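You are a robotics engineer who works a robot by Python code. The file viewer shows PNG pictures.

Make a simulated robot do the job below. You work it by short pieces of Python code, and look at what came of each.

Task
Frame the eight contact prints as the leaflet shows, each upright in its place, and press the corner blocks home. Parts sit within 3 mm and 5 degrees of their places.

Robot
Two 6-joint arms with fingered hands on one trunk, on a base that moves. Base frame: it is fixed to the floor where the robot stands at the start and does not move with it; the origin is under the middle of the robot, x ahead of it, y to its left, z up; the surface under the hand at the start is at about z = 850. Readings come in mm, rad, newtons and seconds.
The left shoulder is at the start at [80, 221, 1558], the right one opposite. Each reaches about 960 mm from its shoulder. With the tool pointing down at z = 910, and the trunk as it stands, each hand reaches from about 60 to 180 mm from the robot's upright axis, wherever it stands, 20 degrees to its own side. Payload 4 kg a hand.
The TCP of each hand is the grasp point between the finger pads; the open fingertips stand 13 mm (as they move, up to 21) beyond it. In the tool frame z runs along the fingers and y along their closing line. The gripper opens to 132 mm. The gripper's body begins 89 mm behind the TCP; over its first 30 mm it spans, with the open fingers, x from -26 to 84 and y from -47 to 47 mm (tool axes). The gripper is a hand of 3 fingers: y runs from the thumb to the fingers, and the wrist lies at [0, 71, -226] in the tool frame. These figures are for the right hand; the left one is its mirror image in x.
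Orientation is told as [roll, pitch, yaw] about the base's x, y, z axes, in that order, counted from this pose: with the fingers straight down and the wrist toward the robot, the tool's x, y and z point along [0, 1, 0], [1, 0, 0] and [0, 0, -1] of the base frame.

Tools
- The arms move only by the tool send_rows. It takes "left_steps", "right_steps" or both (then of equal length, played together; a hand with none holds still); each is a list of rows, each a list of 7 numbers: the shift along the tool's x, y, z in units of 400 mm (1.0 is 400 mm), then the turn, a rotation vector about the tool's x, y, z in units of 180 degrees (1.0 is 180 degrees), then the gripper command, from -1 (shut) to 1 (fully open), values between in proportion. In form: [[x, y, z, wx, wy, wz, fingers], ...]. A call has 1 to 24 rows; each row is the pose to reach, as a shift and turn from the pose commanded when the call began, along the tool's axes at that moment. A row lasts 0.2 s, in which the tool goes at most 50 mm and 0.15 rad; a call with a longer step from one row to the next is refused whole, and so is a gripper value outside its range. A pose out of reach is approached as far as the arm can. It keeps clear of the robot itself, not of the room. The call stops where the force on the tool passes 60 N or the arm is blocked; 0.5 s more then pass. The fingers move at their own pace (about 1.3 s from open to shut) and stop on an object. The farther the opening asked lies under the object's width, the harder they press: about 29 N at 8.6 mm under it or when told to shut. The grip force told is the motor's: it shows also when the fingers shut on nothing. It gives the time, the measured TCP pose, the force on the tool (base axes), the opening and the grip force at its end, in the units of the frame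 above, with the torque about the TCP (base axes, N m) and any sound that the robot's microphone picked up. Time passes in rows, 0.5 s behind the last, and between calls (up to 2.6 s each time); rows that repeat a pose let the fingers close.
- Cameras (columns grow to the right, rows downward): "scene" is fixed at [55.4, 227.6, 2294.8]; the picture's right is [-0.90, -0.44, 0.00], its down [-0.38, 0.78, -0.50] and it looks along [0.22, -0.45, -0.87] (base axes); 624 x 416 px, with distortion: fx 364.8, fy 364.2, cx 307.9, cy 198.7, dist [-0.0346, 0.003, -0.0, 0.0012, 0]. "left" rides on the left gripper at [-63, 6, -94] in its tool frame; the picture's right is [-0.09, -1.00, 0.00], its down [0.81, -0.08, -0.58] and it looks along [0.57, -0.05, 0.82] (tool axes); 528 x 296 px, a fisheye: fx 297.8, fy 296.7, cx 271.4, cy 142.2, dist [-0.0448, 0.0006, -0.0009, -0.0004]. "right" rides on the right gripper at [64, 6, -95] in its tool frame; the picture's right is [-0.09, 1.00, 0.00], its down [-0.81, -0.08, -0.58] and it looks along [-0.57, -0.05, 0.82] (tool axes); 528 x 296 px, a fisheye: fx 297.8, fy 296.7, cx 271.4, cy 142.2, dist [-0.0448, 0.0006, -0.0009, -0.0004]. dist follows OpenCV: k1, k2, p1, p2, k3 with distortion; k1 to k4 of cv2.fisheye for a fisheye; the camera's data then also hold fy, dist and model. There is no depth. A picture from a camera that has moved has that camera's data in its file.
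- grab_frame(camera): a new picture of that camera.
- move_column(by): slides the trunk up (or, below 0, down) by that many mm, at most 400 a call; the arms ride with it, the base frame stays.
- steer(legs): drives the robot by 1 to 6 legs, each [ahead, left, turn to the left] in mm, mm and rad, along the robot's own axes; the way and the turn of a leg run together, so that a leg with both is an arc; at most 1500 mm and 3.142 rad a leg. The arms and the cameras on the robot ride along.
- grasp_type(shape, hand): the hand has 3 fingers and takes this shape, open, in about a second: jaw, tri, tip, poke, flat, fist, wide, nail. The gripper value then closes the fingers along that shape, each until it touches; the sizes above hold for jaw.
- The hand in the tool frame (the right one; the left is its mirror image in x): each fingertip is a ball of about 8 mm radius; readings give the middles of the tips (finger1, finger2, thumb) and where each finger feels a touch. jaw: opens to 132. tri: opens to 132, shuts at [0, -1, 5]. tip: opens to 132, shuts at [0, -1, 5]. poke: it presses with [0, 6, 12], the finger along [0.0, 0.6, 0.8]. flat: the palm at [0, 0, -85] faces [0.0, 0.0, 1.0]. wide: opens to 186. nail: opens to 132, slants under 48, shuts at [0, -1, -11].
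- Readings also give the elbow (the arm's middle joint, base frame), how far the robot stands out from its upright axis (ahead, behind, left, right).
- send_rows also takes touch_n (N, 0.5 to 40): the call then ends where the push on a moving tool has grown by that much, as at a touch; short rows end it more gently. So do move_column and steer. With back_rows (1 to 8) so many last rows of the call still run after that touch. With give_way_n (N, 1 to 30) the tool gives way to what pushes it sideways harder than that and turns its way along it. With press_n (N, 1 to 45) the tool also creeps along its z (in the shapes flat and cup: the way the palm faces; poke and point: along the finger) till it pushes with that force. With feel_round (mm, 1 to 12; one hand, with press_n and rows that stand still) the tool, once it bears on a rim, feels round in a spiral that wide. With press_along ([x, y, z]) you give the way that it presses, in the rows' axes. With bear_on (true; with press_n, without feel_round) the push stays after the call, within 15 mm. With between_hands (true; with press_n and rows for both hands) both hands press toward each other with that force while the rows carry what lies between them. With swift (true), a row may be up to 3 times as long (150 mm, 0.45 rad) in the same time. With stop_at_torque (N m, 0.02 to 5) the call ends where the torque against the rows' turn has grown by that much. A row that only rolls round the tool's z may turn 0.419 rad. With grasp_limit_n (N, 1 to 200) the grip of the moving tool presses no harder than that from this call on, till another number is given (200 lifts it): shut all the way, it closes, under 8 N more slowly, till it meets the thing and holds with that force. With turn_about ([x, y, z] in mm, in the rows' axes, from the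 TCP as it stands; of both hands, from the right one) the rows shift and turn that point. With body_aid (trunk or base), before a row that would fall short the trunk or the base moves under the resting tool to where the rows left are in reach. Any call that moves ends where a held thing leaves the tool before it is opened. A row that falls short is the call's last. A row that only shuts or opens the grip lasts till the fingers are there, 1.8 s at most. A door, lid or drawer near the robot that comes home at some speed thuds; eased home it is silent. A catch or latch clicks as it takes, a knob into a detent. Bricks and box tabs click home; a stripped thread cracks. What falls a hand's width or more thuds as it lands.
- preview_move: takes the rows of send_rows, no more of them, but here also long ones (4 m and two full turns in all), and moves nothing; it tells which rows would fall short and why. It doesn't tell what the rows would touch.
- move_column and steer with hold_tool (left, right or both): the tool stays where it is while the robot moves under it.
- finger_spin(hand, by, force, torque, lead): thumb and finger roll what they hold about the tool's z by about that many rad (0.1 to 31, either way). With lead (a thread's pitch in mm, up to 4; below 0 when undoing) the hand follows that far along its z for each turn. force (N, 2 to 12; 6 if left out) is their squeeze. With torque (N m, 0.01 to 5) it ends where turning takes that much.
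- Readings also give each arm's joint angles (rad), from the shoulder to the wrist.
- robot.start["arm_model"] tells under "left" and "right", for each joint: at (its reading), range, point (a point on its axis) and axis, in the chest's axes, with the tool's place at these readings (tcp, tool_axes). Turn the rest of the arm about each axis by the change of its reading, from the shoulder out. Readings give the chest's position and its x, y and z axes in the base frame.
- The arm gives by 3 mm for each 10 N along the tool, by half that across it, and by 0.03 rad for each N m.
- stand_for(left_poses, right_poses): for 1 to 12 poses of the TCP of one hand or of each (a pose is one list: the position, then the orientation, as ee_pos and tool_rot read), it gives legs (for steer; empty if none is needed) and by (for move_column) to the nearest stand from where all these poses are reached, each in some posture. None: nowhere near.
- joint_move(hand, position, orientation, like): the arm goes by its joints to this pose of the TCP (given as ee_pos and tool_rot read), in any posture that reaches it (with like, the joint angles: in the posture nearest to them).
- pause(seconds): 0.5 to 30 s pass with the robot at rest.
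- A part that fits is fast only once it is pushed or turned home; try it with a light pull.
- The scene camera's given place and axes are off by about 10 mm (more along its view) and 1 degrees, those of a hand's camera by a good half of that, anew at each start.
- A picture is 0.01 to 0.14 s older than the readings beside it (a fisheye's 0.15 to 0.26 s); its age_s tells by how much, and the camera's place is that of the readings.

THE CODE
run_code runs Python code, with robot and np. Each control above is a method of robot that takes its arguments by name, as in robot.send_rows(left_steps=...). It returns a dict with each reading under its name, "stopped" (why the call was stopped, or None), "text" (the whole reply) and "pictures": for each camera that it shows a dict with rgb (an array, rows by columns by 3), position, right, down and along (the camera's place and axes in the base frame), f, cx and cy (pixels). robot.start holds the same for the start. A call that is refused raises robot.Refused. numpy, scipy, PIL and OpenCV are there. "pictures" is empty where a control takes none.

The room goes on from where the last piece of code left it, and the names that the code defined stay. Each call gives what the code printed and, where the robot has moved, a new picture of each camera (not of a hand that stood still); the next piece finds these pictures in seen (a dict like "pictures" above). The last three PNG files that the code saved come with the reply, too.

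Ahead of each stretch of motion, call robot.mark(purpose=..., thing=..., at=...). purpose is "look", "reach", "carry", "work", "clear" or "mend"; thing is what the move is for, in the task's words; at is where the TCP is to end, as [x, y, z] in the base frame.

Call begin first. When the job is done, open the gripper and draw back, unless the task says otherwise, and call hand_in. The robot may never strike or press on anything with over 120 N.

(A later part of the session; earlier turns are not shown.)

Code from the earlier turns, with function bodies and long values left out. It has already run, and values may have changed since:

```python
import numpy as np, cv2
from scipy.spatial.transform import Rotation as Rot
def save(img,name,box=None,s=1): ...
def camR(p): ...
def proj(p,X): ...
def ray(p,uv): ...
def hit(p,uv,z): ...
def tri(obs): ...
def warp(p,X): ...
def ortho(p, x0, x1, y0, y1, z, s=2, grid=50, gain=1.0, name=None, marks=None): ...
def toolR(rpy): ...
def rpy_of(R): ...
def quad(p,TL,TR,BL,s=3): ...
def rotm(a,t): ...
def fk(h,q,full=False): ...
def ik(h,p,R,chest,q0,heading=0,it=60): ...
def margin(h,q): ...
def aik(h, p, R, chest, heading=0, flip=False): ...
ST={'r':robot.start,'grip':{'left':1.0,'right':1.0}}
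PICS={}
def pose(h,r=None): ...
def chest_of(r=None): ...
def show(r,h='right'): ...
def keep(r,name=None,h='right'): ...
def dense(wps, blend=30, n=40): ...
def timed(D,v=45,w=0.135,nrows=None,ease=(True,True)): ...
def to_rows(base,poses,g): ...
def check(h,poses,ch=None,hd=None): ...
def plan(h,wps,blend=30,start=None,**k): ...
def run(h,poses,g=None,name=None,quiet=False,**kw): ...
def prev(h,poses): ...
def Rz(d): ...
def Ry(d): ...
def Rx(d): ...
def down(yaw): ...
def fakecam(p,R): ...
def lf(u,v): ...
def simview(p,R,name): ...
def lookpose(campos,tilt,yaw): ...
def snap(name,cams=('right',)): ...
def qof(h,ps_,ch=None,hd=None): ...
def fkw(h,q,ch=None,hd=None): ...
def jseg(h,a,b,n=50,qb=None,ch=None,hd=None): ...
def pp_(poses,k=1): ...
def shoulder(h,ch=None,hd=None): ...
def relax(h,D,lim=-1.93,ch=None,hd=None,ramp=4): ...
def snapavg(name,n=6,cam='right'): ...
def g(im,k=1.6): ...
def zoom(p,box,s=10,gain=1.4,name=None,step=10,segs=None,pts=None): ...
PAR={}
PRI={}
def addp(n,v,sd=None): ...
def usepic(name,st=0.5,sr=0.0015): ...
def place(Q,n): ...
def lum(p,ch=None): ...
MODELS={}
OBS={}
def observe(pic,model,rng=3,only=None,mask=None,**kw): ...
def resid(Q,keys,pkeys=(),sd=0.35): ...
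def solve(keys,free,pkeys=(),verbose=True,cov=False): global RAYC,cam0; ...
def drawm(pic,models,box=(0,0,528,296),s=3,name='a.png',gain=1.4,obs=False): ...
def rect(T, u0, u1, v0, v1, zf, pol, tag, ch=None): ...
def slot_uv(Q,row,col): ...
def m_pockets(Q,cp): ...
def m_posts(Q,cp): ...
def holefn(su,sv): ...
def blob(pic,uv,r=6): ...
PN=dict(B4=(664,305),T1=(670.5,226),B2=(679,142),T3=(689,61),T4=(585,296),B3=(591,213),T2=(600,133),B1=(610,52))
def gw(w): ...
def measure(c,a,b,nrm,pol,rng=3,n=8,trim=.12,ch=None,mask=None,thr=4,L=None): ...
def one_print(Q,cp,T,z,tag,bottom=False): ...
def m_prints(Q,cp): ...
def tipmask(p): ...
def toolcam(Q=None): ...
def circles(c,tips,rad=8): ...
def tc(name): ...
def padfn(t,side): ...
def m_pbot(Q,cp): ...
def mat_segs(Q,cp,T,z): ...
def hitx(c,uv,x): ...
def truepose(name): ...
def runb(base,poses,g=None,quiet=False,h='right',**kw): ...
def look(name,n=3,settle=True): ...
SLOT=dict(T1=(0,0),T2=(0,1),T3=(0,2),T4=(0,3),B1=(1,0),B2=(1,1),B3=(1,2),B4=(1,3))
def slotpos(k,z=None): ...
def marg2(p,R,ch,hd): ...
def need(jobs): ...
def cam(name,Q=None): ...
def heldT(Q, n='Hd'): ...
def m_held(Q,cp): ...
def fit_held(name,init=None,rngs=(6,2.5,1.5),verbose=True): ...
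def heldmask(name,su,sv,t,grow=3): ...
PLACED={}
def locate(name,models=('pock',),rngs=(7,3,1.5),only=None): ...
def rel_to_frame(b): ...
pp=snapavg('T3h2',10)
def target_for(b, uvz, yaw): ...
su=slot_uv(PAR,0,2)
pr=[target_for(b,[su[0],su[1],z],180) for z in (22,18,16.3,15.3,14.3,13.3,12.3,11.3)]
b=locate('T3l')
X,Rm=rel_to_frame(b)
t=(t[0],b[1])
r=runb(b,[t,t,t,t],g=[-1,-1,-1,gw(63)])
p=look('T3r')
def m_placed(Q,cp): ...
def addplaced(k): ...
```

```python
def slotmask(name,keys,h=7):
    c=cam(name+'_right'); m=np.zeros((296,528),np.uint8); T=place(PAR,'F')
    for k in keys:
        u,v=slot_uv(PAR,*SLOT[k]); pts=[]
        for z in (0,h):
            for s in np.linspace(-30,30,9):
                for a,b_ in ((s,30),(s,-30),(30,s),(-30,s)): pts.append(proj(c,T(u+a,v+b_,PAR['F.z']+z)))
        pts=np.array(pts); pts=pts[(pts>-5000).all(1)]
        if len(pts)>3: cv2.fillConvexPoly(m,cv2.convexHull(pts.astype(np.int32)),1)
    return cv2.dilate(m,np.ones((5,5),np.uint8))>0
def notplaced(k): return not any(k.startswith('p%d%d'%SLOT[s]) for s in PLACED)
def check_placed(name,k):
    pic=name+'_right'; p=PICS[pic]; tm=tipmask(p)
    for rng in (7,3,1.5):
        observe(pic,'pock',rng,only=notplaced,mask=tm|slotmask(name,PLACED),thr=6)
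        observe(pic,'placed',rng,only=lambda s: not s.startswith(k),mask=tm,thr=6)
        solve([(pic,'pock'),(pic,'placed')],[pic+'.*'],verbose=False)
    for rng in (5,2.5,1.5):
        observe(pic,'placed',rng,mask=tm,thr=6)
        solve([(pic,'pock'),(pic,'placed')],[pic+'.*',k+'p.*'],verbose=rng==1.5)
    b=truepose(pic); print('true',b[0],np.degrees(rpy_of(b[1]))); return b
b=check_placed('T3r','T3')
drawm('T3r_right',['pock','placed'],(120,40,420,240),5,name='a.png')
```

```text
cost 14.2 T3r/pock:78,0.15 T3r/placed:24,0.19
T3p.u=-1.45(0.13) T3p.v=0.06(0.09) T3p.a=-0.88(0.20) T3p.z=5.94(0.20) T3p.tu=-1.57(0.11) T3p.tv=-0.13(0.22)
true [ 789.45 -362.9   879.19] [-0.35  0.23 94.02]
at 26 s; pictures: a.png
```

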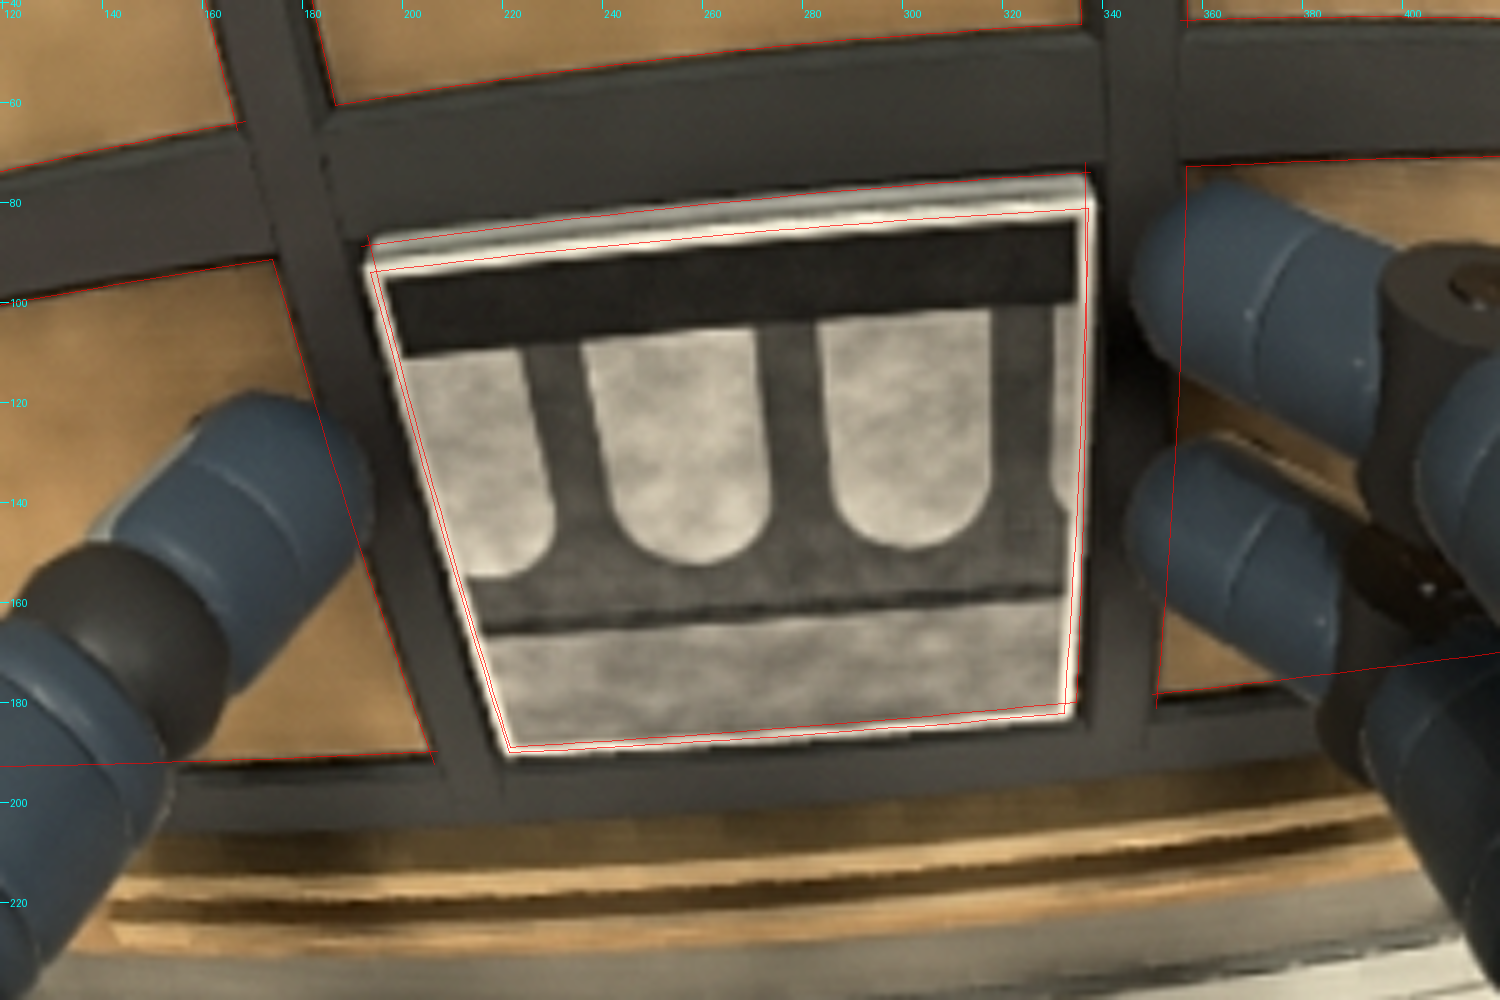

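```python
robot.mark(purpose='mend',thing='grey arches print',at=[791,-363,879])
r=runb(b,[b],g=-1,grasp_limit_n=3); print(r['right_fingertips'])
p=look('T3m'); b=check_placed('T3m','T3')
drawm('T3m_right',['pock','placed'],(120,40,420,240),4,name='a.png')
```

```text
t 26.7 stop: None | pos [791.1, -363.9, 878.1] rpy [-0.6  0.3 93.9] F [1.0, 0.9, 1.2] T [-0.01, 0.04, 0.0] w 50.9 gf 3.0
    right_touch: [[11.5, 36.2, 14.1], [-11.6, 36.8, 15.1], [1.7, -30.4, 12.7]]
    right joints allow a turn about the tool's z of: [0.349, -0.873]
[[12.1, 36.1, 5.1], [-11.6, 36.5, 5.3], [-0.4, -31.8, 4.2]]
cost 14.7 T3m/pock:77,0.15 T3m/placed:19,0.15
T3p.u=-1.46(0.16) T3p.v=0.93(0.10) T3p.a=-1.29(0.22) T3p.z=6.13(0.24) T3p.tu=-1.72(0.13) T3p.tv=-0.13(0.23)
true [ 789.6  -362.81  879.94] [-0.4   0.24 94.03]
at 27 s; pictures: scene, right, a.png
```

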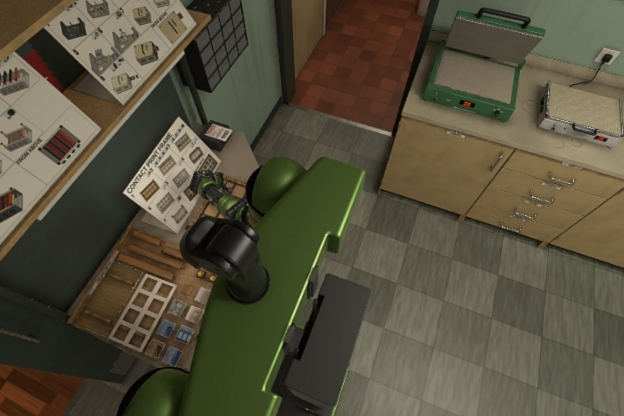

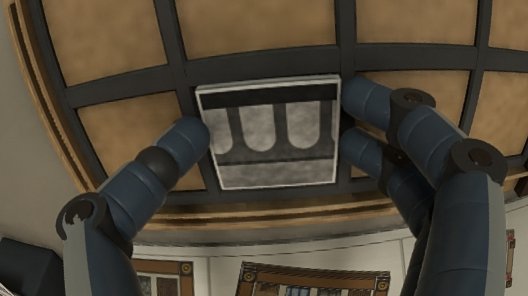

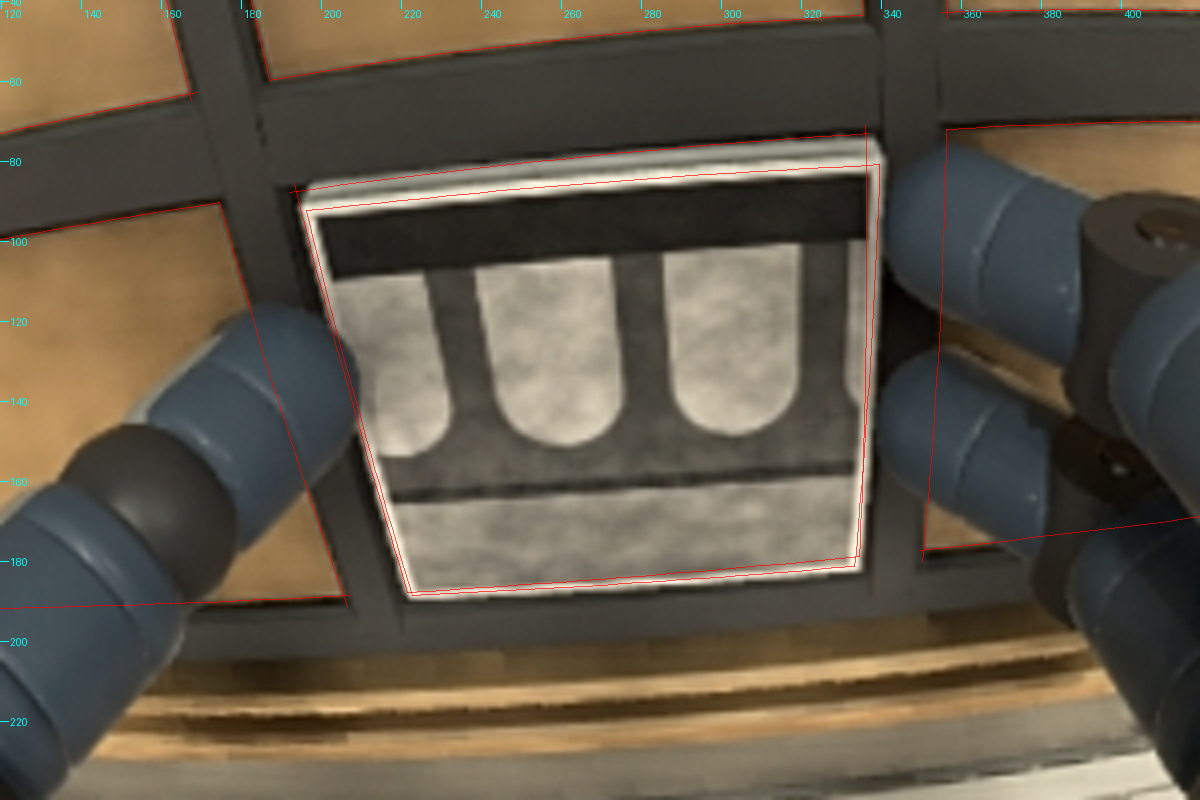

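```python
Rf=Rz(PAR['F.a'])
t=(b[0]+Rf@[1.8,-0.8,0.3],Rz(0.8)@b[1])
r=runb(b,[((b[0]+t[0])/2,Rz(.4)@b[1]),t,t],g=-1); print(r['right_fingertips'])
p=look('T3n'); b=check_placed('T3n','T3')
drawm('T3n_right',['pock','placed'],(120,40,420,240),4,name='a.png')
```

```text
t 27.8 stop: stopped in row 3 (right hand): the held thing left the tool; the commanded pose is now the measured one | pos [792.3, -364.0, 880.0] rpy [-0.5  0.2 94.7] F [0.0, 0.4, 0.9] T [0.02, 0.0, -0.02] w 39.6 gf 3.2
    right_touch: [-, [-11.7, 28.4, 12.1], -]
    right joints allow a turn about the tool's z of: [0.349, -0.873]
    stopped in row 3 (right hand): the held thing left the tool; the commanded pose is now the measured one
[[12.3, 30.5, 4.7], [-11.7, 29.0, 4.8], [0.6, -27.2, 3.7]]
cost 13.2 T3n/pock:76,0.15 T3n/placed:15,0.19
T3p.u=0.22(0.92) T3p.v=0.37(0.57) T3p.a=0.14(0.43) T3p.z=3.29(1.54) T3p.tu=0.30(0.60) T3p.tv=-0.06(0.33)
true [ 791.44 -363.09  880.64] [-0.28  0.14 94.73]
at 28 s; pictures: scene, right, a.png
```

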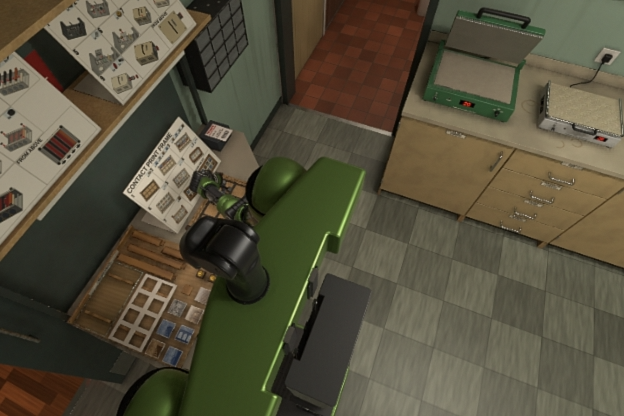

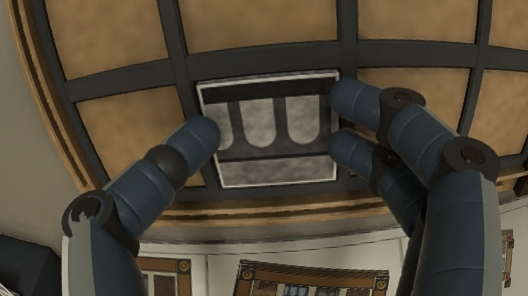

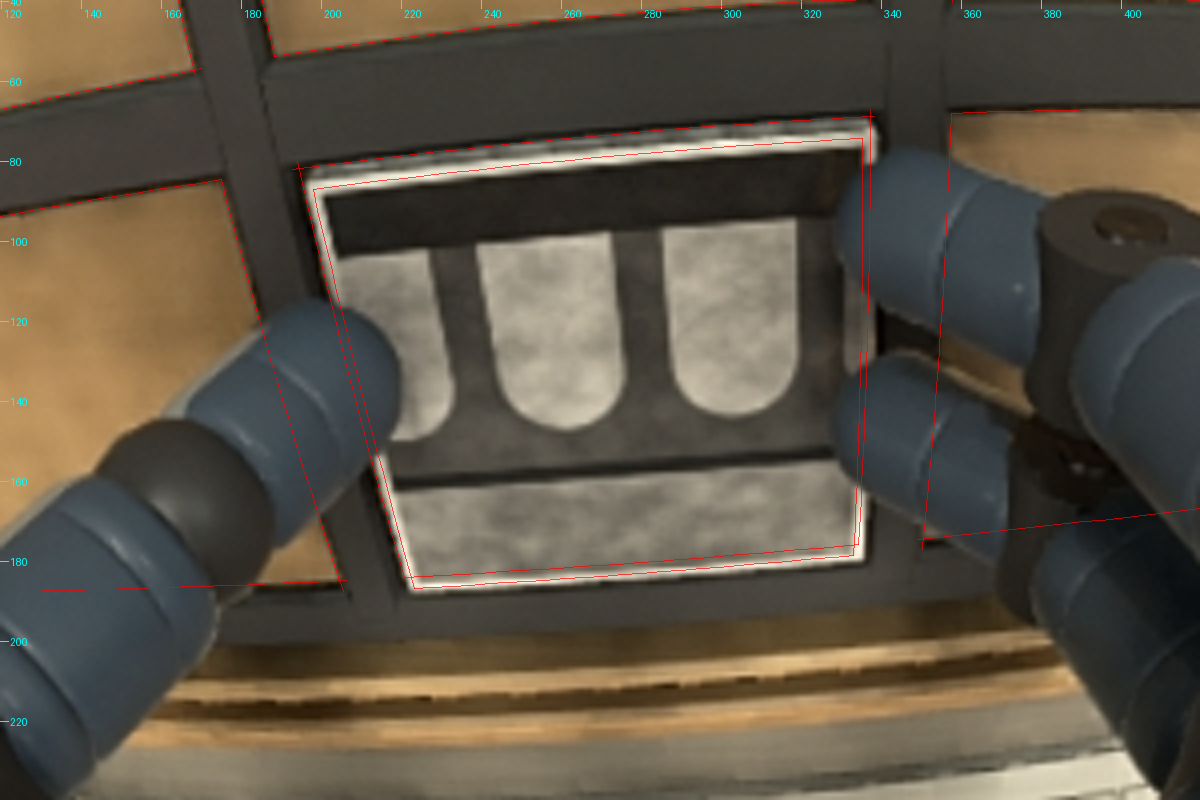

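```python
robot.mark(purpose='clear',thing='grey arches print',at=[785,-350,925])
Rt=b[1]
pr=plan('right',[(b[0]+[0,0,18],Rt),(b[0]+[-8,14,42],Rt)],blend=8,start=b,v=25)
print(len(pr))
gs=[gw(40)]+[gw(62)]*(len(pr)-1)
r=runb(b,pr,g=gs,grasp_limit_n=5); ST['cmd']=pr[-1]
p=look('T3c',8); b=check_placed('T3c','T3')
drawm('T3c_right',['placed'],name='a.png')
fit_held('G1',(-10.2,1.8,2,0,0,0))
```

```text
4
t 29.1 stop: None | pos [782.3, -349.6, 922.4] rpy [-0.6  0.3 94.7] F [-0.9, -0.5, -0.2] T [0.0, 0.01, 0.0] w 62.1 gf 0.1
    right joints allow a turn about the tool's z of: [1.047, -0.873]
cost 9.4 T3c/pock:99,0.15 T3c/placed:24,0.14
T3p.u=-0.53(0.20) T3p.v=-0.99(0.09) T3p.a=0.13(0.22) T3p.z=4.36(0.39) T3p.tu=-0.09(0.18) T3p.tv=0.05(0.31)
true [ 782.82 -348.75  921.87] [-0.46  0.38 94.61]
cost 13.2 G/held:38,0.34
Hd.x=-10.25(0.13) Hd.y=1.89(0.08) Hd.z=2.01(0.18) Hd.p=-0.05(0.32) Hd.q=0.17(0.20) Hd.a=0.22(0.18)
at 29 s; pictures: scene, right, a.png
```

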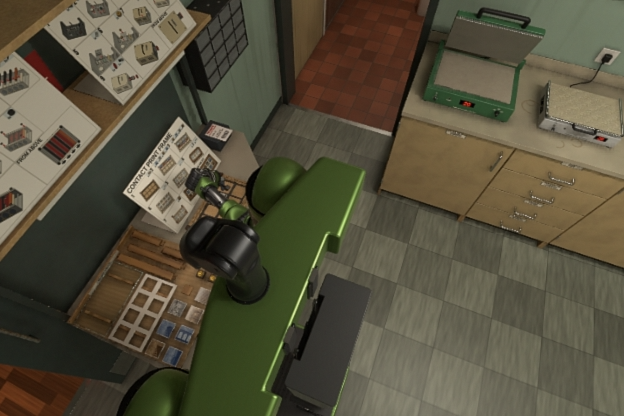

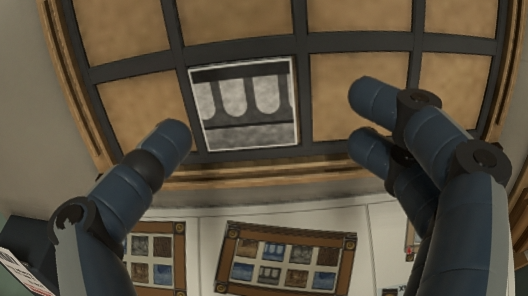

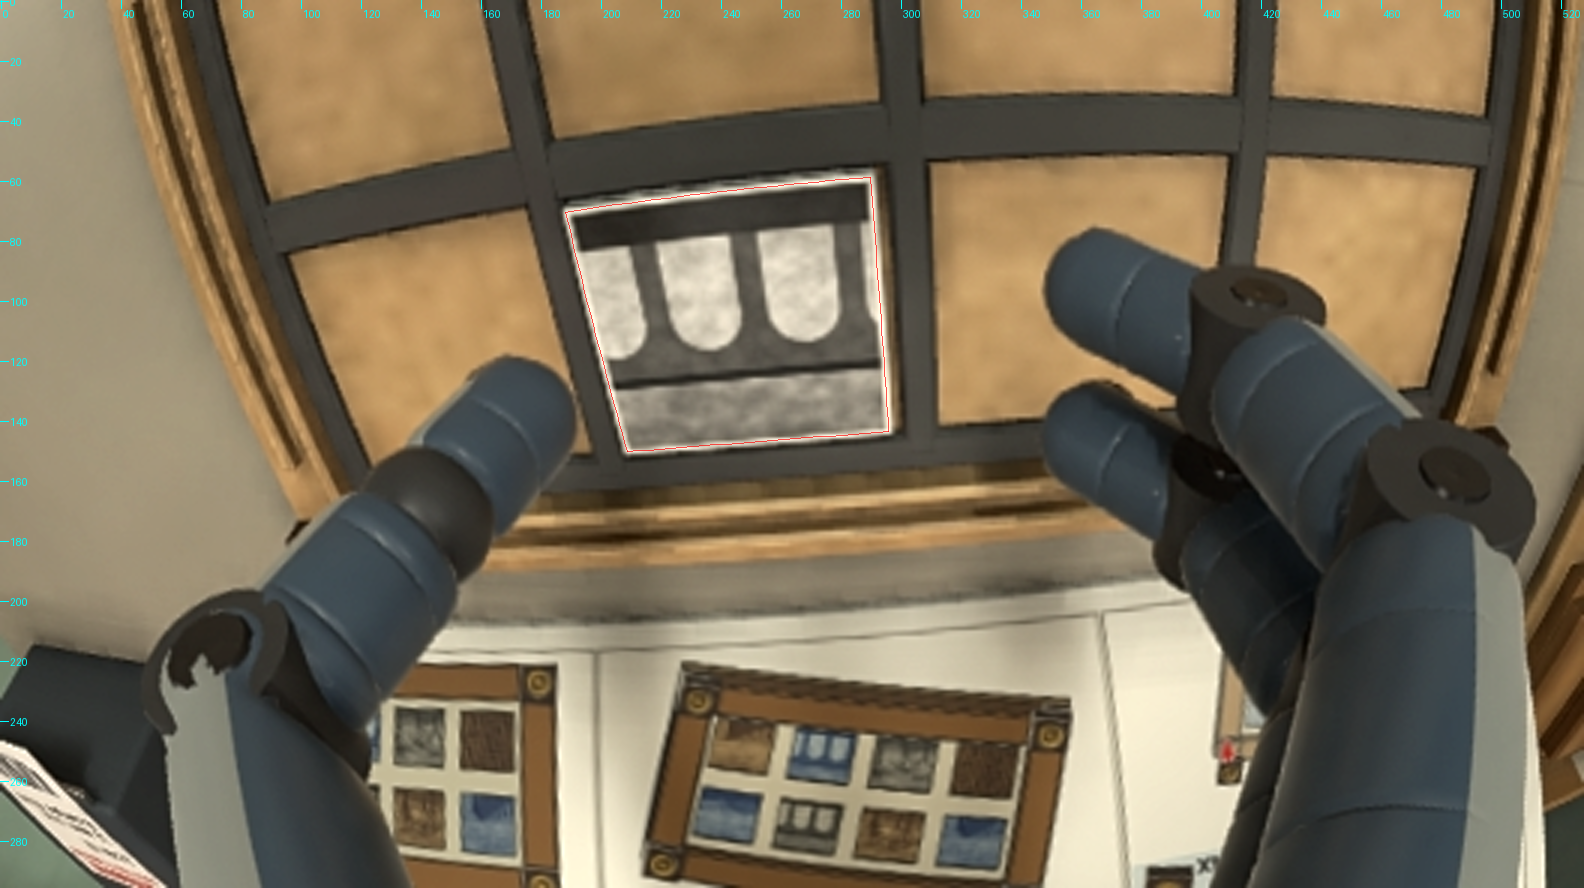

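```python
del PN['T3']
def go(wps,base,blend=30,v=42,w=0.13,g=None,rel=False,lim=-1.96,**kw):
    D=dense([base]+list(wps),blend)
    if rel: D=relax('right',D,lim=lim)
    pr=timed(D,v=v,w=w); ms,j=check('right',pr)
    rows=[pr[i] for i in np.round(np.linspace(0,len(pr)-1,min(24,len(pr)))).astype(int)]
    txt=robot.preview_move(right_steps=to_rows(base,rows,ST['grip']['right']))['text'].split('\n')[0]
    print('rows',len(pr),'margin %.2f jump %.2f'%(ms.min(),j),txt)
    if not txt.startswith('every'): print(ms); raise SystemExit('not moved')
    if callable(g): g=g(len(pr))
    r=runb(base,pr,g=g,**kw); ST['cmd']=pr[-1]; return r
def pickpose(k,yaw,h,off=(0,-0.4)):
    R=down(yaw+PAR[k+'.a']); return place(PAR,k)(0,0,PAR['P.z']+h)-R@[off[0],off[1],0],R
def loc_tray(name,k=None,models=('prints','mat')):
    pic=name+'_right'
    for rng in (8,3,1.5):
        n=[observe(pic,m_,rng,thr=8) for m_ in models]
        solve([(pic,m_) for m_ in models],[pic+'.*']+([k+'.*'] if (k and rng==1.5) else []),verbose=rng==1.5)
    b=truepose(pic); print('true',b[0],np.degrees(rpy_of(b[1])),'reading',PICS[pic]['tcp']); return b
for k in PN:
    PRI[k+'.x']=(PAR[k+'.x'],1); PRI[k+'.y']=(PAR[k+'.y'],1.5); PRI[k+'.a']=(PAR[k+'.a'],.5)
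Hh=pickpose('T2',90,26)
robot.mark(purpose='reach',thing='sepia trees print',at=list(pickpose('T2',90,3.5)[0]))
r=go([(np.array([640,30,922.]),Hh[1]),Hh],b,blend=50)
p=look('T2g'); b=loc_tray('T2g','T2'); drawm('T2g_right',['prints','mat'],name='a.png'); print(r['right_fingertips'])
```

```text
rows 15 margin 0.09 jump 0.10 every row is in reach
t 32.6 stop: None | pos [604.4, 125.8, 903.3] rpy [-0.2 -0.1 96. ] F [-0.4, 0.4, 1.7] T [0.0, 0.02, 0.0] w 62.3 gf 0.1
    right joints allow a turn about the tool's z of: [0.175, -1.92]
cost 106.1 T2g/prints:150,0.27 T2g/mat:98,0.69
T2.x=604.07(0.08) T2.y=125.98(0.07) T2.a=5.99(0.13)
true [603.7  126.87 904.09] [ 0.01 -0.14 96.41] reading [604.4 125.8 903.3]
[[12.5, 38.4, 5.1], [-12.5, 38.8, 5.2], [0.8, -39.8, 4.1]]
at 33 s; pictures: scene, right, a.png
```

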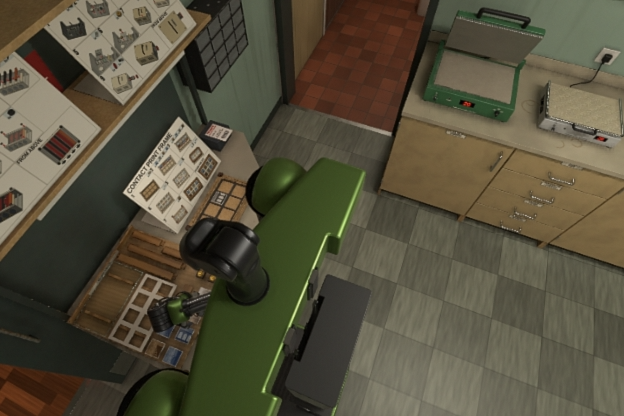

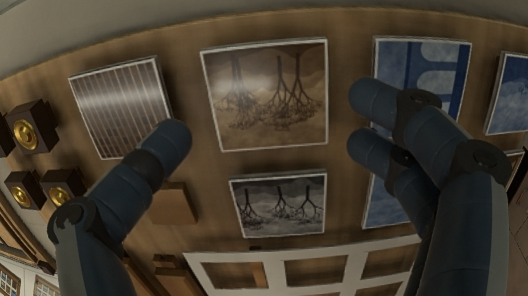

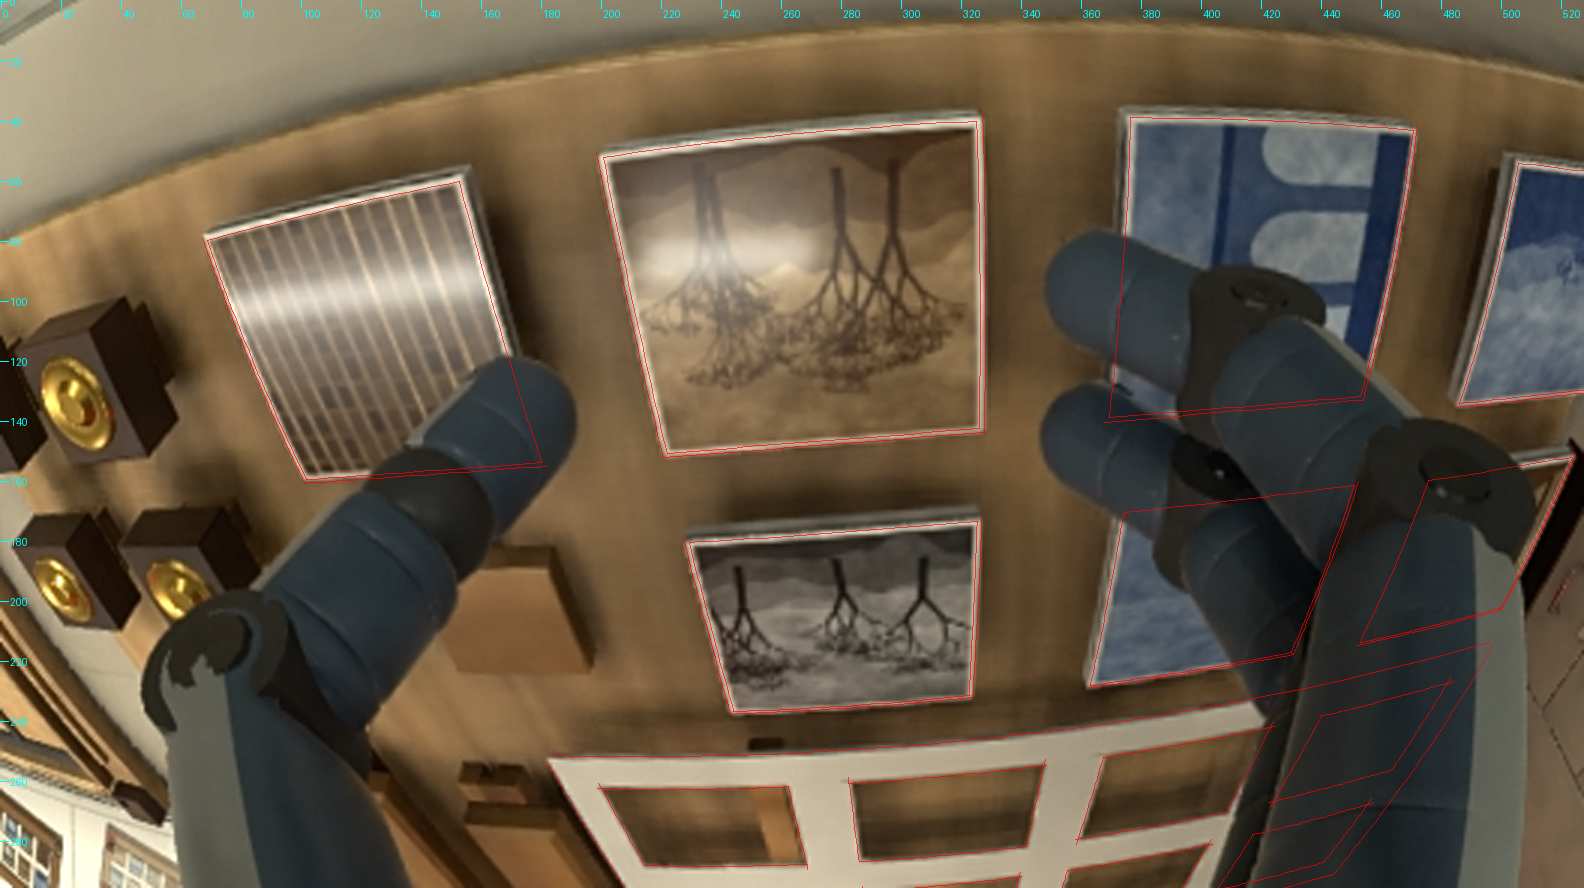

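```python
def pick_print(k,b,yaw,off=(0,-0.5),h=3.3,f=5):
    G=pickpose(k,yaw,h,off)
    pr=plan('right',[(G[0]+[0,0,12],G[1]),G],blend=5,start=b,v=14)
    print('margin',check('right',pr)[0].min())
    r=runb(b,pr+[G,G],g=[ST['grip']['right']]*(len(pr)+1)+[-1],grasp_limit_n=f); ST['cmd']=G
    p=look(k+'c'); fit_held(k+'c',(off[0],-0.8,2.5,0,0,0)); return G,r
G,r=pick_print('T2',b,90)
```

```text
margin 0.09865357464304703
t 34.9 stop: None | pos [606.2, 125.0, 875.5] rpy [-0.2  0.  95.7] F [-0.8, -0.4, -0.2] T [-0.03, 0.01, 0.0] w 52.4 gf 4.9
    right_touch: [[11.4, 28.3, 5.1], [-12.8, 27.5, 5.0], [-0.4, -28.1, 4.2]]
    right joints allow a turn about the tool's z of: [0.524, -1.92]
cost 10.7 T2/held:32,0.37
Hd.x=0.84(0.11) Hd.y=-1.42(0.07) Hd.z=2.64(0.18) Hd.p=0.36(0.34) Hd.q=0.46(0.20) Hd.a=-0.19(0.16)
at 35 s; pictures: scene, right
```

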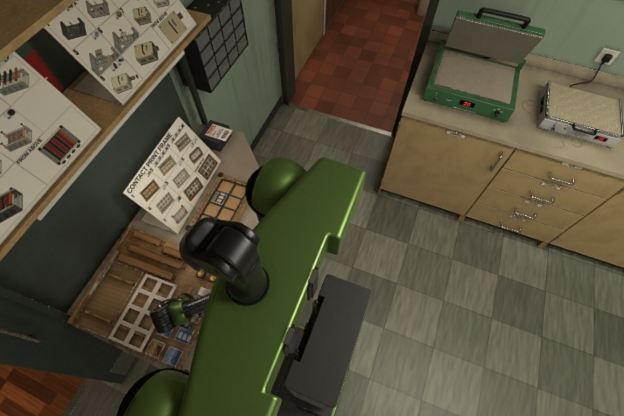

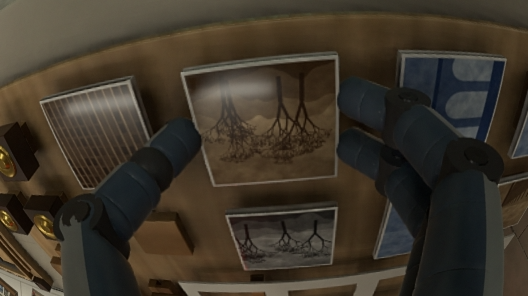

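```python
def measure_over(name,k,yaw=180):
    p=look(name); fit_held(name,verbose=False); pic=name+'_right'
    m=tipmask(p)|heldmask(name,28,28,4.5)
    for rng in (9,4,1.5):
        observe(pic,'pock',rng,only=notplaced,mask=m|slotmask(name,PLACED),thr=6); observe(pic,'placed',min(rng,4),mask=m,thr=6)
        solve([(pic,'pock')]+([(pic,'placed')] if rng<5 else []),[pic+'.*'],verbose=rng==1.5)
    b=truepose(pic); X,Rm=rel_to_frame(b); e=X-np.r_[slot_uv(PAR,*SLOT[k]),0]; an=np.degrees(Rot.from_matrix(Rz(-yaw)@Rm).as_euler('xyz'))
    print('held',[round(PAR['Hd.'+c],2) for c in 'xyzpqa'],'| offset',e,'angles',an,'| tcp over floor %.1f'%(b[0][2]-PAR['F.z']))
    return b,e,an
def carry_print(k,base,yaw=90,zt=925,hz=30,rel=False,via=()):
    Rp=down(yaw+PAR['F.a']); Pp=slotpos(k,0)-Rp@[PAR['Hd.x'],PAR['Hd.y'],0]; Pp[2]=PAR['F.z']+hz
    a=base[0].copy(); a[2]=zt-8; c=Pp.copy(); c[2]=zt
    return go([(a,base[1])]+list(via)+[(c,Rp),(Pp,Rp)],base,blend=26,rel=rel)
del PN['T2']
robot.mark(purpose='carry',thing='sepia trees print',at=list(slotpos('T2',881)))
r=carry_print('T2',G,hz=32)
b,e,an=measure_over('T2h','T2'); drawm('T2h_right',['pock','placed'],name='a.png')
```

```text
rows 15 margin 0.07 jump 0.11 every row is in reach
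t 38.4 stop: None | pos [795.6, -297.7, 893.0] rpy [-0.3 -0.1 94.1] F [0.9, -0.1, 0.6] T [-0.01, 0.01, 0.0] w 52.4 gf 5.1
    right_touch: [[11.5, 27.5, 5.4], [-12.2, 27.6, 5.3], [0.1, -28.0, 4.2]]
    right joints allow a turn about the tool's z of: [0.698, -1.047]
cost 33.5 T2h/pock:80,0.17 T2h/placed:14,0.15

held [np.float64(1.13), np.float64(-0.98), np.float64(2.45), np.float64(-0.01), np.float64(-0.88), np.float64(-0.49)] | offset [-0.55  0.54 29.36] angles [-0.2   0.81  0.19] | tcp over floor 31.8
at 38 s; pictures: scene, right, a.png
```

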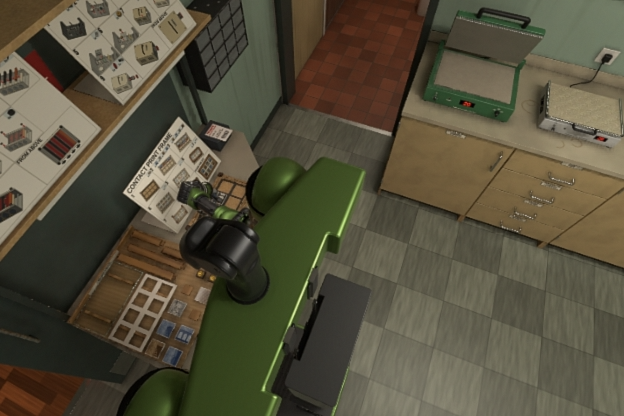

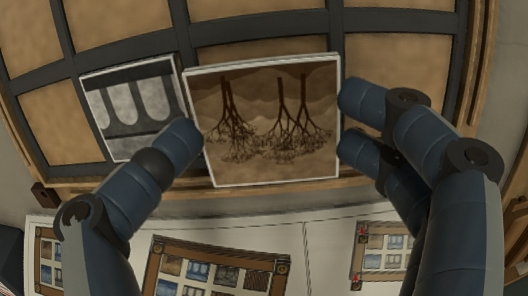

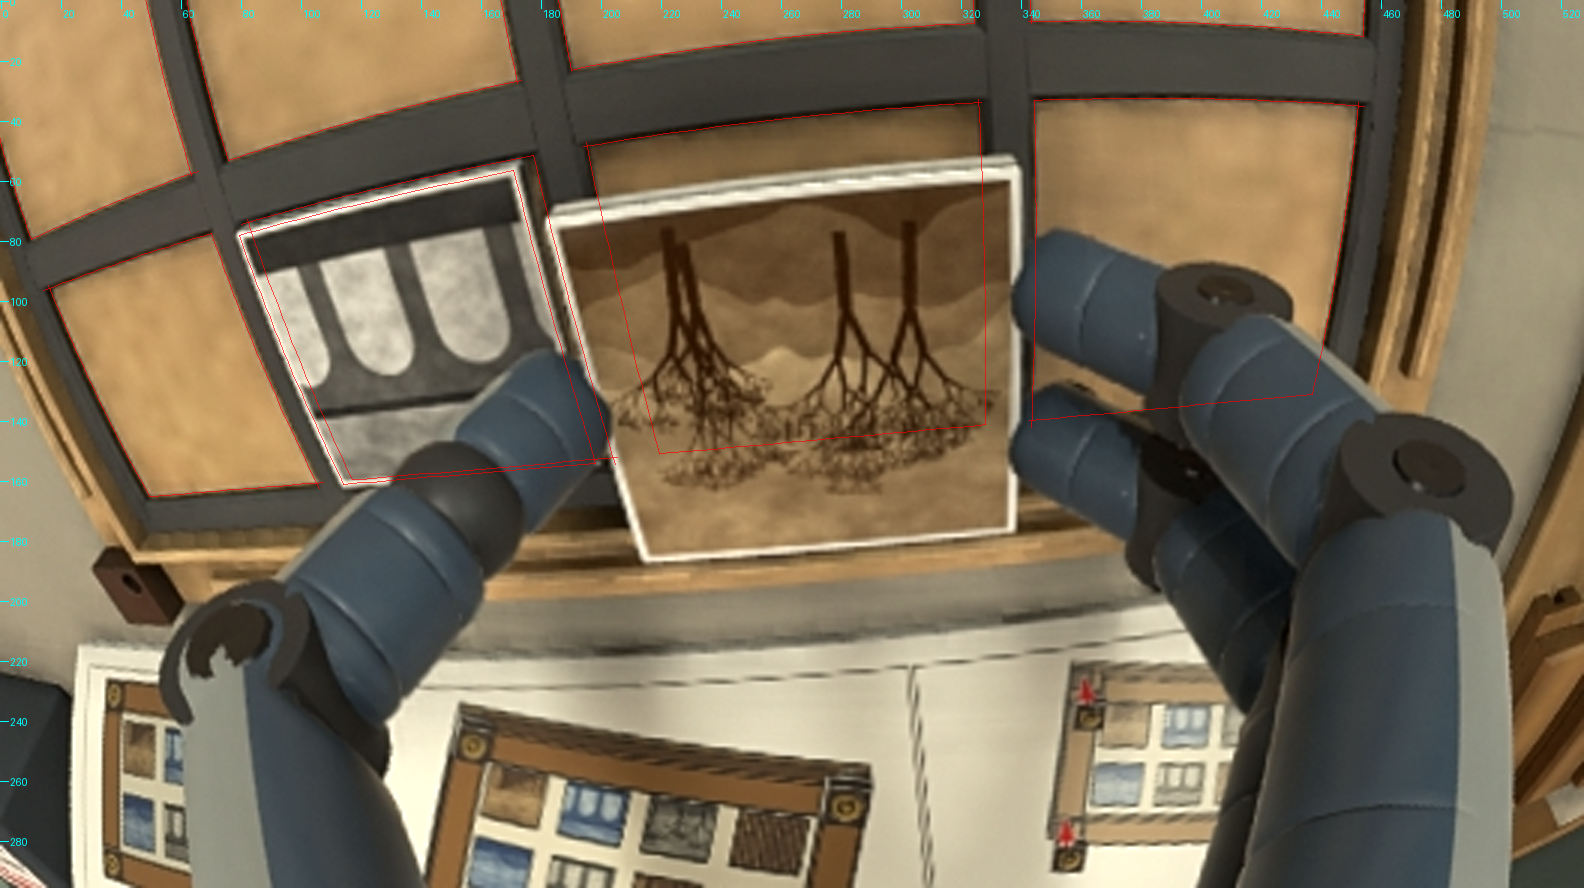

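```python
addp('P.si',26.4)
def print_segs(Q,cp,T,z,tag):
    o={}; s=Q['P.s']; sr=Q['P.sr']; si=Q['P.si']; up=T(0,0,1)-T(0,0,0)
    def facing(m,N):
        d=cp-m; return (d@N)/abs(d@up)
    o.update(rect(T,-s,s,-s,s,lambda m,N: z if facing(m,N)<0 else None,-1,tag+'o',(0,0,1)))
    o.update(rect(T,-sr,sr,-sr,sr,lambda m,N: z if facing(m,N)<0 else None,2,tag+'r',(.3,.3,.4)))
    o.update(rect(T,-si,si,-si,si,z,1,tag+'i',(.3,.3,.4)))
    return o
def m_prints(Q,cp):
    o={}
    for k in PN: o.update(print_segs(Q,cp,place(Q,k),Q['P.z'],k))
    return o
def m_held(Q,cp):
    o_,Rm=heldT(Q); return print_segs(Q,cp,lambda u,v,z:o_+Rm@np.array([u,v,z]),0,'')
def m_placed(Q,cp):
    o={}
    for k in PLACED:
        u,v=slot_uv(Q,*SLOT[k]); TF=place(Q,'F'); Rk=Rz(Q[k+'p.a'])
        T=lambda a,b_,z,Rk=Rk,k=k,u=u,v=v: TF(*(np.array([u+Q[k+'p.u'],v+Q[k+'p.v'],0])+Rk@np.array([a,b_,z+a*Q[k+'p.tu']/28+b_*Q[k+'p.tv']/28])))
        o.update(print_segs(Q,cp,T,Q['F.z']+Q[k+'p.z'],k))
    return o
MODELS.update(prints=m_prints,held=m_held,placed=m_placed)
for rng in (1.5,1):
    print(observe('T2g_right','prints',rng,thr=8),observe('H1_right','prints',rng,thr=8),observe('T3c_right','placed',rng,mask=tipmask(PICS['T3c_right']),thr=8))
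    s=solve([('T2g_right','prints'),('H1_right','prints'),('T3c_right','placed')],['P.si'])
for nm in ('T2c','T2h'):
    PAR.update({'Hd.x':.9,'Hd.y':-1.2,'Hd.z':2.6,'Hd.p':0,'Hd.q':0,'Hd.a':-.3}); fit_held(nm,rngs=(3,1.5,1))
drawm('T2h_tool',['held'],(170,40,350,200),7,name='a.png',obs=True,gain=1.1)
```

```text
135 243 61
cost 103.9 T2g/prints:135,0.27 H1/prints:243,0.21 T3c/placed:61,0.18
P.si=26.44(0.02)
132 240 62
cost 91.3 T2g/prints:132,0.29 H1/prints:240,0.16 T3c/placed:62,0.15
P.si=26.44(0.02)
cost 15.9 T2/held:45,0.30
Hd.x=1.30(0.09) Hd.y=-1.40(0.06) Hd.z=2.21(0.15) Hd.p=0.33(0.28) Hd.q=0.13(0.18) Hd.a=-0.30(0.13)
cost 10.8 T2/held:42,0.25
Hd.x=0.97(0.09) Hd.y=-1.09(0.06) Hd.z=2.25(0.16) Hd.p=-0.34(0.28) Hd.q=-0.27(0.18) Hd.a=-0.58(0.14)
at 38 s; pictures: a.png
```

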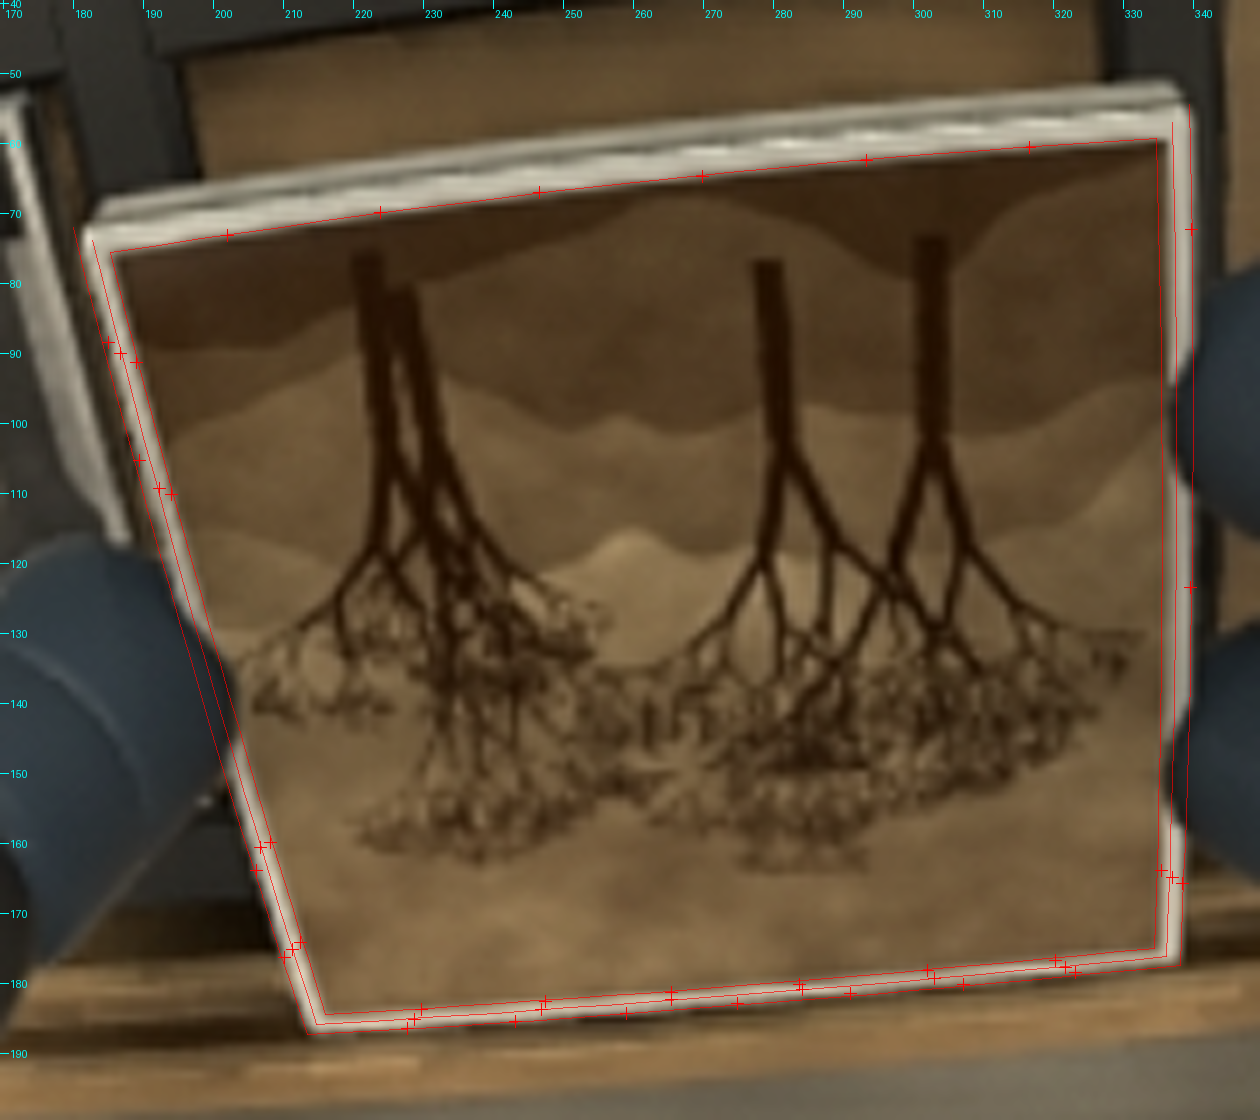

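```python
def observe(pic,model,rng=3,only=None,mask=None,dens=8,nmax=14,**kw):
    c=cam(pic); S_=MODELS[model](PAR,c['position']); o={}; Ls={}
    if mask is None: mask=PICS[pic].get('mask')
    for k,sg in S_.items():
        if only and not only(k): continue
        ch=sg[4] if len(sg)>4 else None; key=str(ch)
        if key not in Ls: Ls[key]=lum(c,ch)
        n=int(np.clip(np.linalg.norm(sg[1]-sg[0])/dens,3,nmax))
        m=measure(c,sg[0],sg[1],sg[2],sg[3],rng,n=n,mask=mask,L=Ls[key],**kw)
        if len(m): o[k]=m
    OBS[(pic,model)]=o; return sum(len(m) for m in o.values())
def tipmask(p,r0=8.2):
    m=np.zeros((296,528),np.uint8); c=toolcam()
    for t,kn in zip(p['tips'],([12,66,-52],[-12,66,-52],[0,-70,-52])):
        kn=np.array(kn,float)
        for a,b,ra,rb in ((t,kn,r0,15),(kn,kn*[1,.5,0]+[0,0,-100],15,16)):
            for s in np.linspace(0,1,20):
                X=a+(b-a)*s; uv=proj(c,X); rad=(ra+(rb-ra)*s)/np.linalg.norm(X-c['position'])*298*1.05
                if uv[0]>-1000: cv2.circle(m,(int(round(uv[0])),int(round(uv[1]))),int(rad)+2,1,-1)
    return m>0
def fit_held(name,init=None,rngs=(6,2.5,1.2),verbose=True):
    PICS[name+'_tool']=dict(PICS[name+'_right']); m=tipmask(PICS[name+'_tool'])
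    if init is not None:
        for k,v,sd in zip('xyzpqa',init,(10,5,3,3,3,4)): addp('Hd.'+k,v,sd)
    for rng in rngs:
        n=observe(name+'_tool','held',rng,mask=m,dens=3,nmax=18,trim=.05); solve([(name+'_tool','held')],['Hd.*'],verbose=verbose and rng==rngs[-1])
    return heldT(PAR)
def measure_over(name,k,yaw=180,new=True):
    p=look(name) if new else PICS[name+'_right']
    fit_held(name,verbose=False); pic=name+'_right'
    m=tipmask(p,9.5)|heldmask(name,28,28,4.5)
    for rng in (9,4,1.5):
        observe(pic,'pock',rng,only=notplaced,mask=m|slotmask(name,PLACED),thr=6); observe(pic,'placed',min(rng,3),mask=m,thr=6)
        solve([(pic,'pock')]+([(pic,'placed')] if rng<5 else []),[pic+'.*'],verbose=rng==1.5)
    b=truepose(pic); X,Rm=rel_to_frame(b); e=X-np.r_[slot_uv(PAR,*SLOT[k]),0]; an=np.degrees(Rot.from_matrix(Rz(-yaw)@Rm).as_euler('xyz'))
    print('held',np.array([PAR['Hd.'+c] for c in 'xyzpqa']),'| offset',e,'angles',an,'| tcp over floor %.1f'%(b[0][2]-PAR['F.z']))
    return b,e,an
def corrected(b,e,an,htcp,aim=(0,0),dyaw=0):
    # shift and yaw only; the tool's tilt stays
    o_,_=heldT(PAR); X=b[0]+b[1]@o_; R=Rz(-an[2]+dyaw)@b[1]
    Pn=X+Rz(PAR['F.a'])@[aim[0]-e[0],aim[1]-e[1],0]-R@o_; Pn[2]=PAR['F.z']+htcp; return Pn,R
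b,e,an=measure_over('T2h','T2',new=False)
t=corrected(b,e,an,16.6)
pr=plan('right',[(t[0]+[0,0,7],t[1]),t],blend=3,start=b,v=8)
r=runb(b,pr)
b,e,an=measure_over('T2l','T2')
```

```text
cost 37.4 T2h/pock:80,0.16 T2h/placed:28,0.29

held [ 1.18 -0.83  1.84  0.16  0.2  -0.33] | offset [-0.59  0.67 29.98] angles [-0.04 -0.3   0.05] | tcp over floor 31.8
t 39.4 stop: None | pos [796.4, -300.1, 880.9] rpy [-0.3  0.3 94.1] F [-0.8, -1.0, 5.2] T [-0.22, 0.02, -0.02] w 52.6 gf 4.9
    right_touch: [[11.0, 28.0, 5.0], [-12.6, 27.9, 4.7], [0.6, -32.7, 9.5]]
    right joints allow a turn about the tool's z of: [0.524, -1.047]
cost 18.8 T2l/pock:70,0.16 T2l/placed:24,0.30

held [ 1.17 -0.65  1.73  0.34  0.18 -0.33] | offset [-2.38 -2.04 14.84] angles [ 0.37 -0.18 -0.02] | tcp over floor 16.6
at 39 s; pictures: scene, right
```

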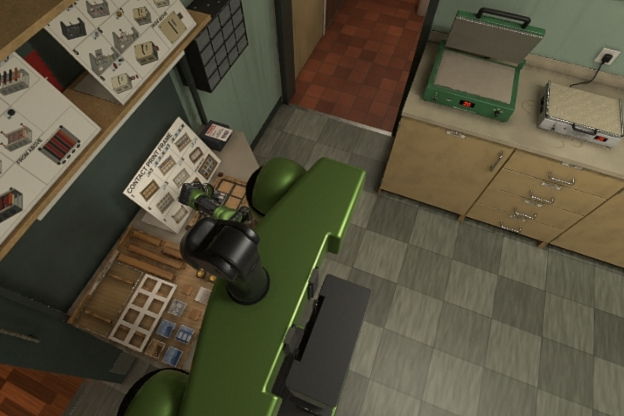

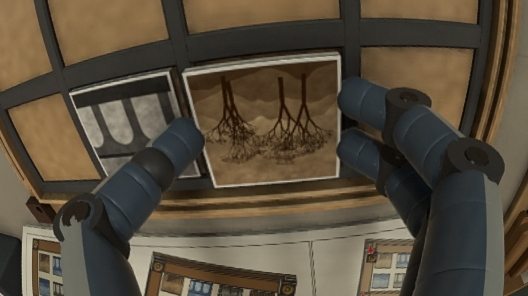

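```python
t=(b[0]+[0,0,2.4],b[1])
r=runb(b,[t,t])
b,e,an=measure_over('T2m','T2')
print([ (n,np.array([PAR[n+'_right.t'+k] for k in 'xyz'])) for n in ('T3h','T3l','T3r','T3m','T3n','T3c','T2h','T2l','T2m')])
```

```text
t 39.9 stop: None | pos [796.7, -300.0, 881.1] rpy [-0.2  0.3 94.1] F [0.0, -0.3, 1.2] T [-0.06, 0.02, -0.01] w 52.6 gf 5.0
    right_touch: [[11.1, 28.7, 5.0], [-12.0, 28.2, 5.0], [0.0, -31.0, 6.4]]
    right joints allow a turn about the tool's z of: [0.524, -1.047]
cost 16.4 T2m/pock:70,0.15 T2m/placed:25,0.25

held [ 1.19 -0.56  1.59  0.49  0.19 -0.37] | offset [-2.37 -1.95 14.58] angles [ 0.86 -0.16 -0.01] | tcp over floor 16.2
[('T3h', array([-0.17,  0.02,  4.02])), ('T3l', array([-1.5 ,  0.38,  0.75])), ('T3r', array([-1.  ,  0.69,  0.51])), ('T3m', array([-1.3 ,  0.93,  1.17])), ('T3n', array([-1.05,  1.04,  0.59])), ('T3c', array([ 0.57, -0.21, -0.37])), ('T2h', array([0.28, 1.06, 4.05])), ('T2l', array([-1.17,  0.41,  1.  ])), ('T2m', array([-1.46,  0.3 ,  0.41]))]
at 40 s; pictures: scene
```

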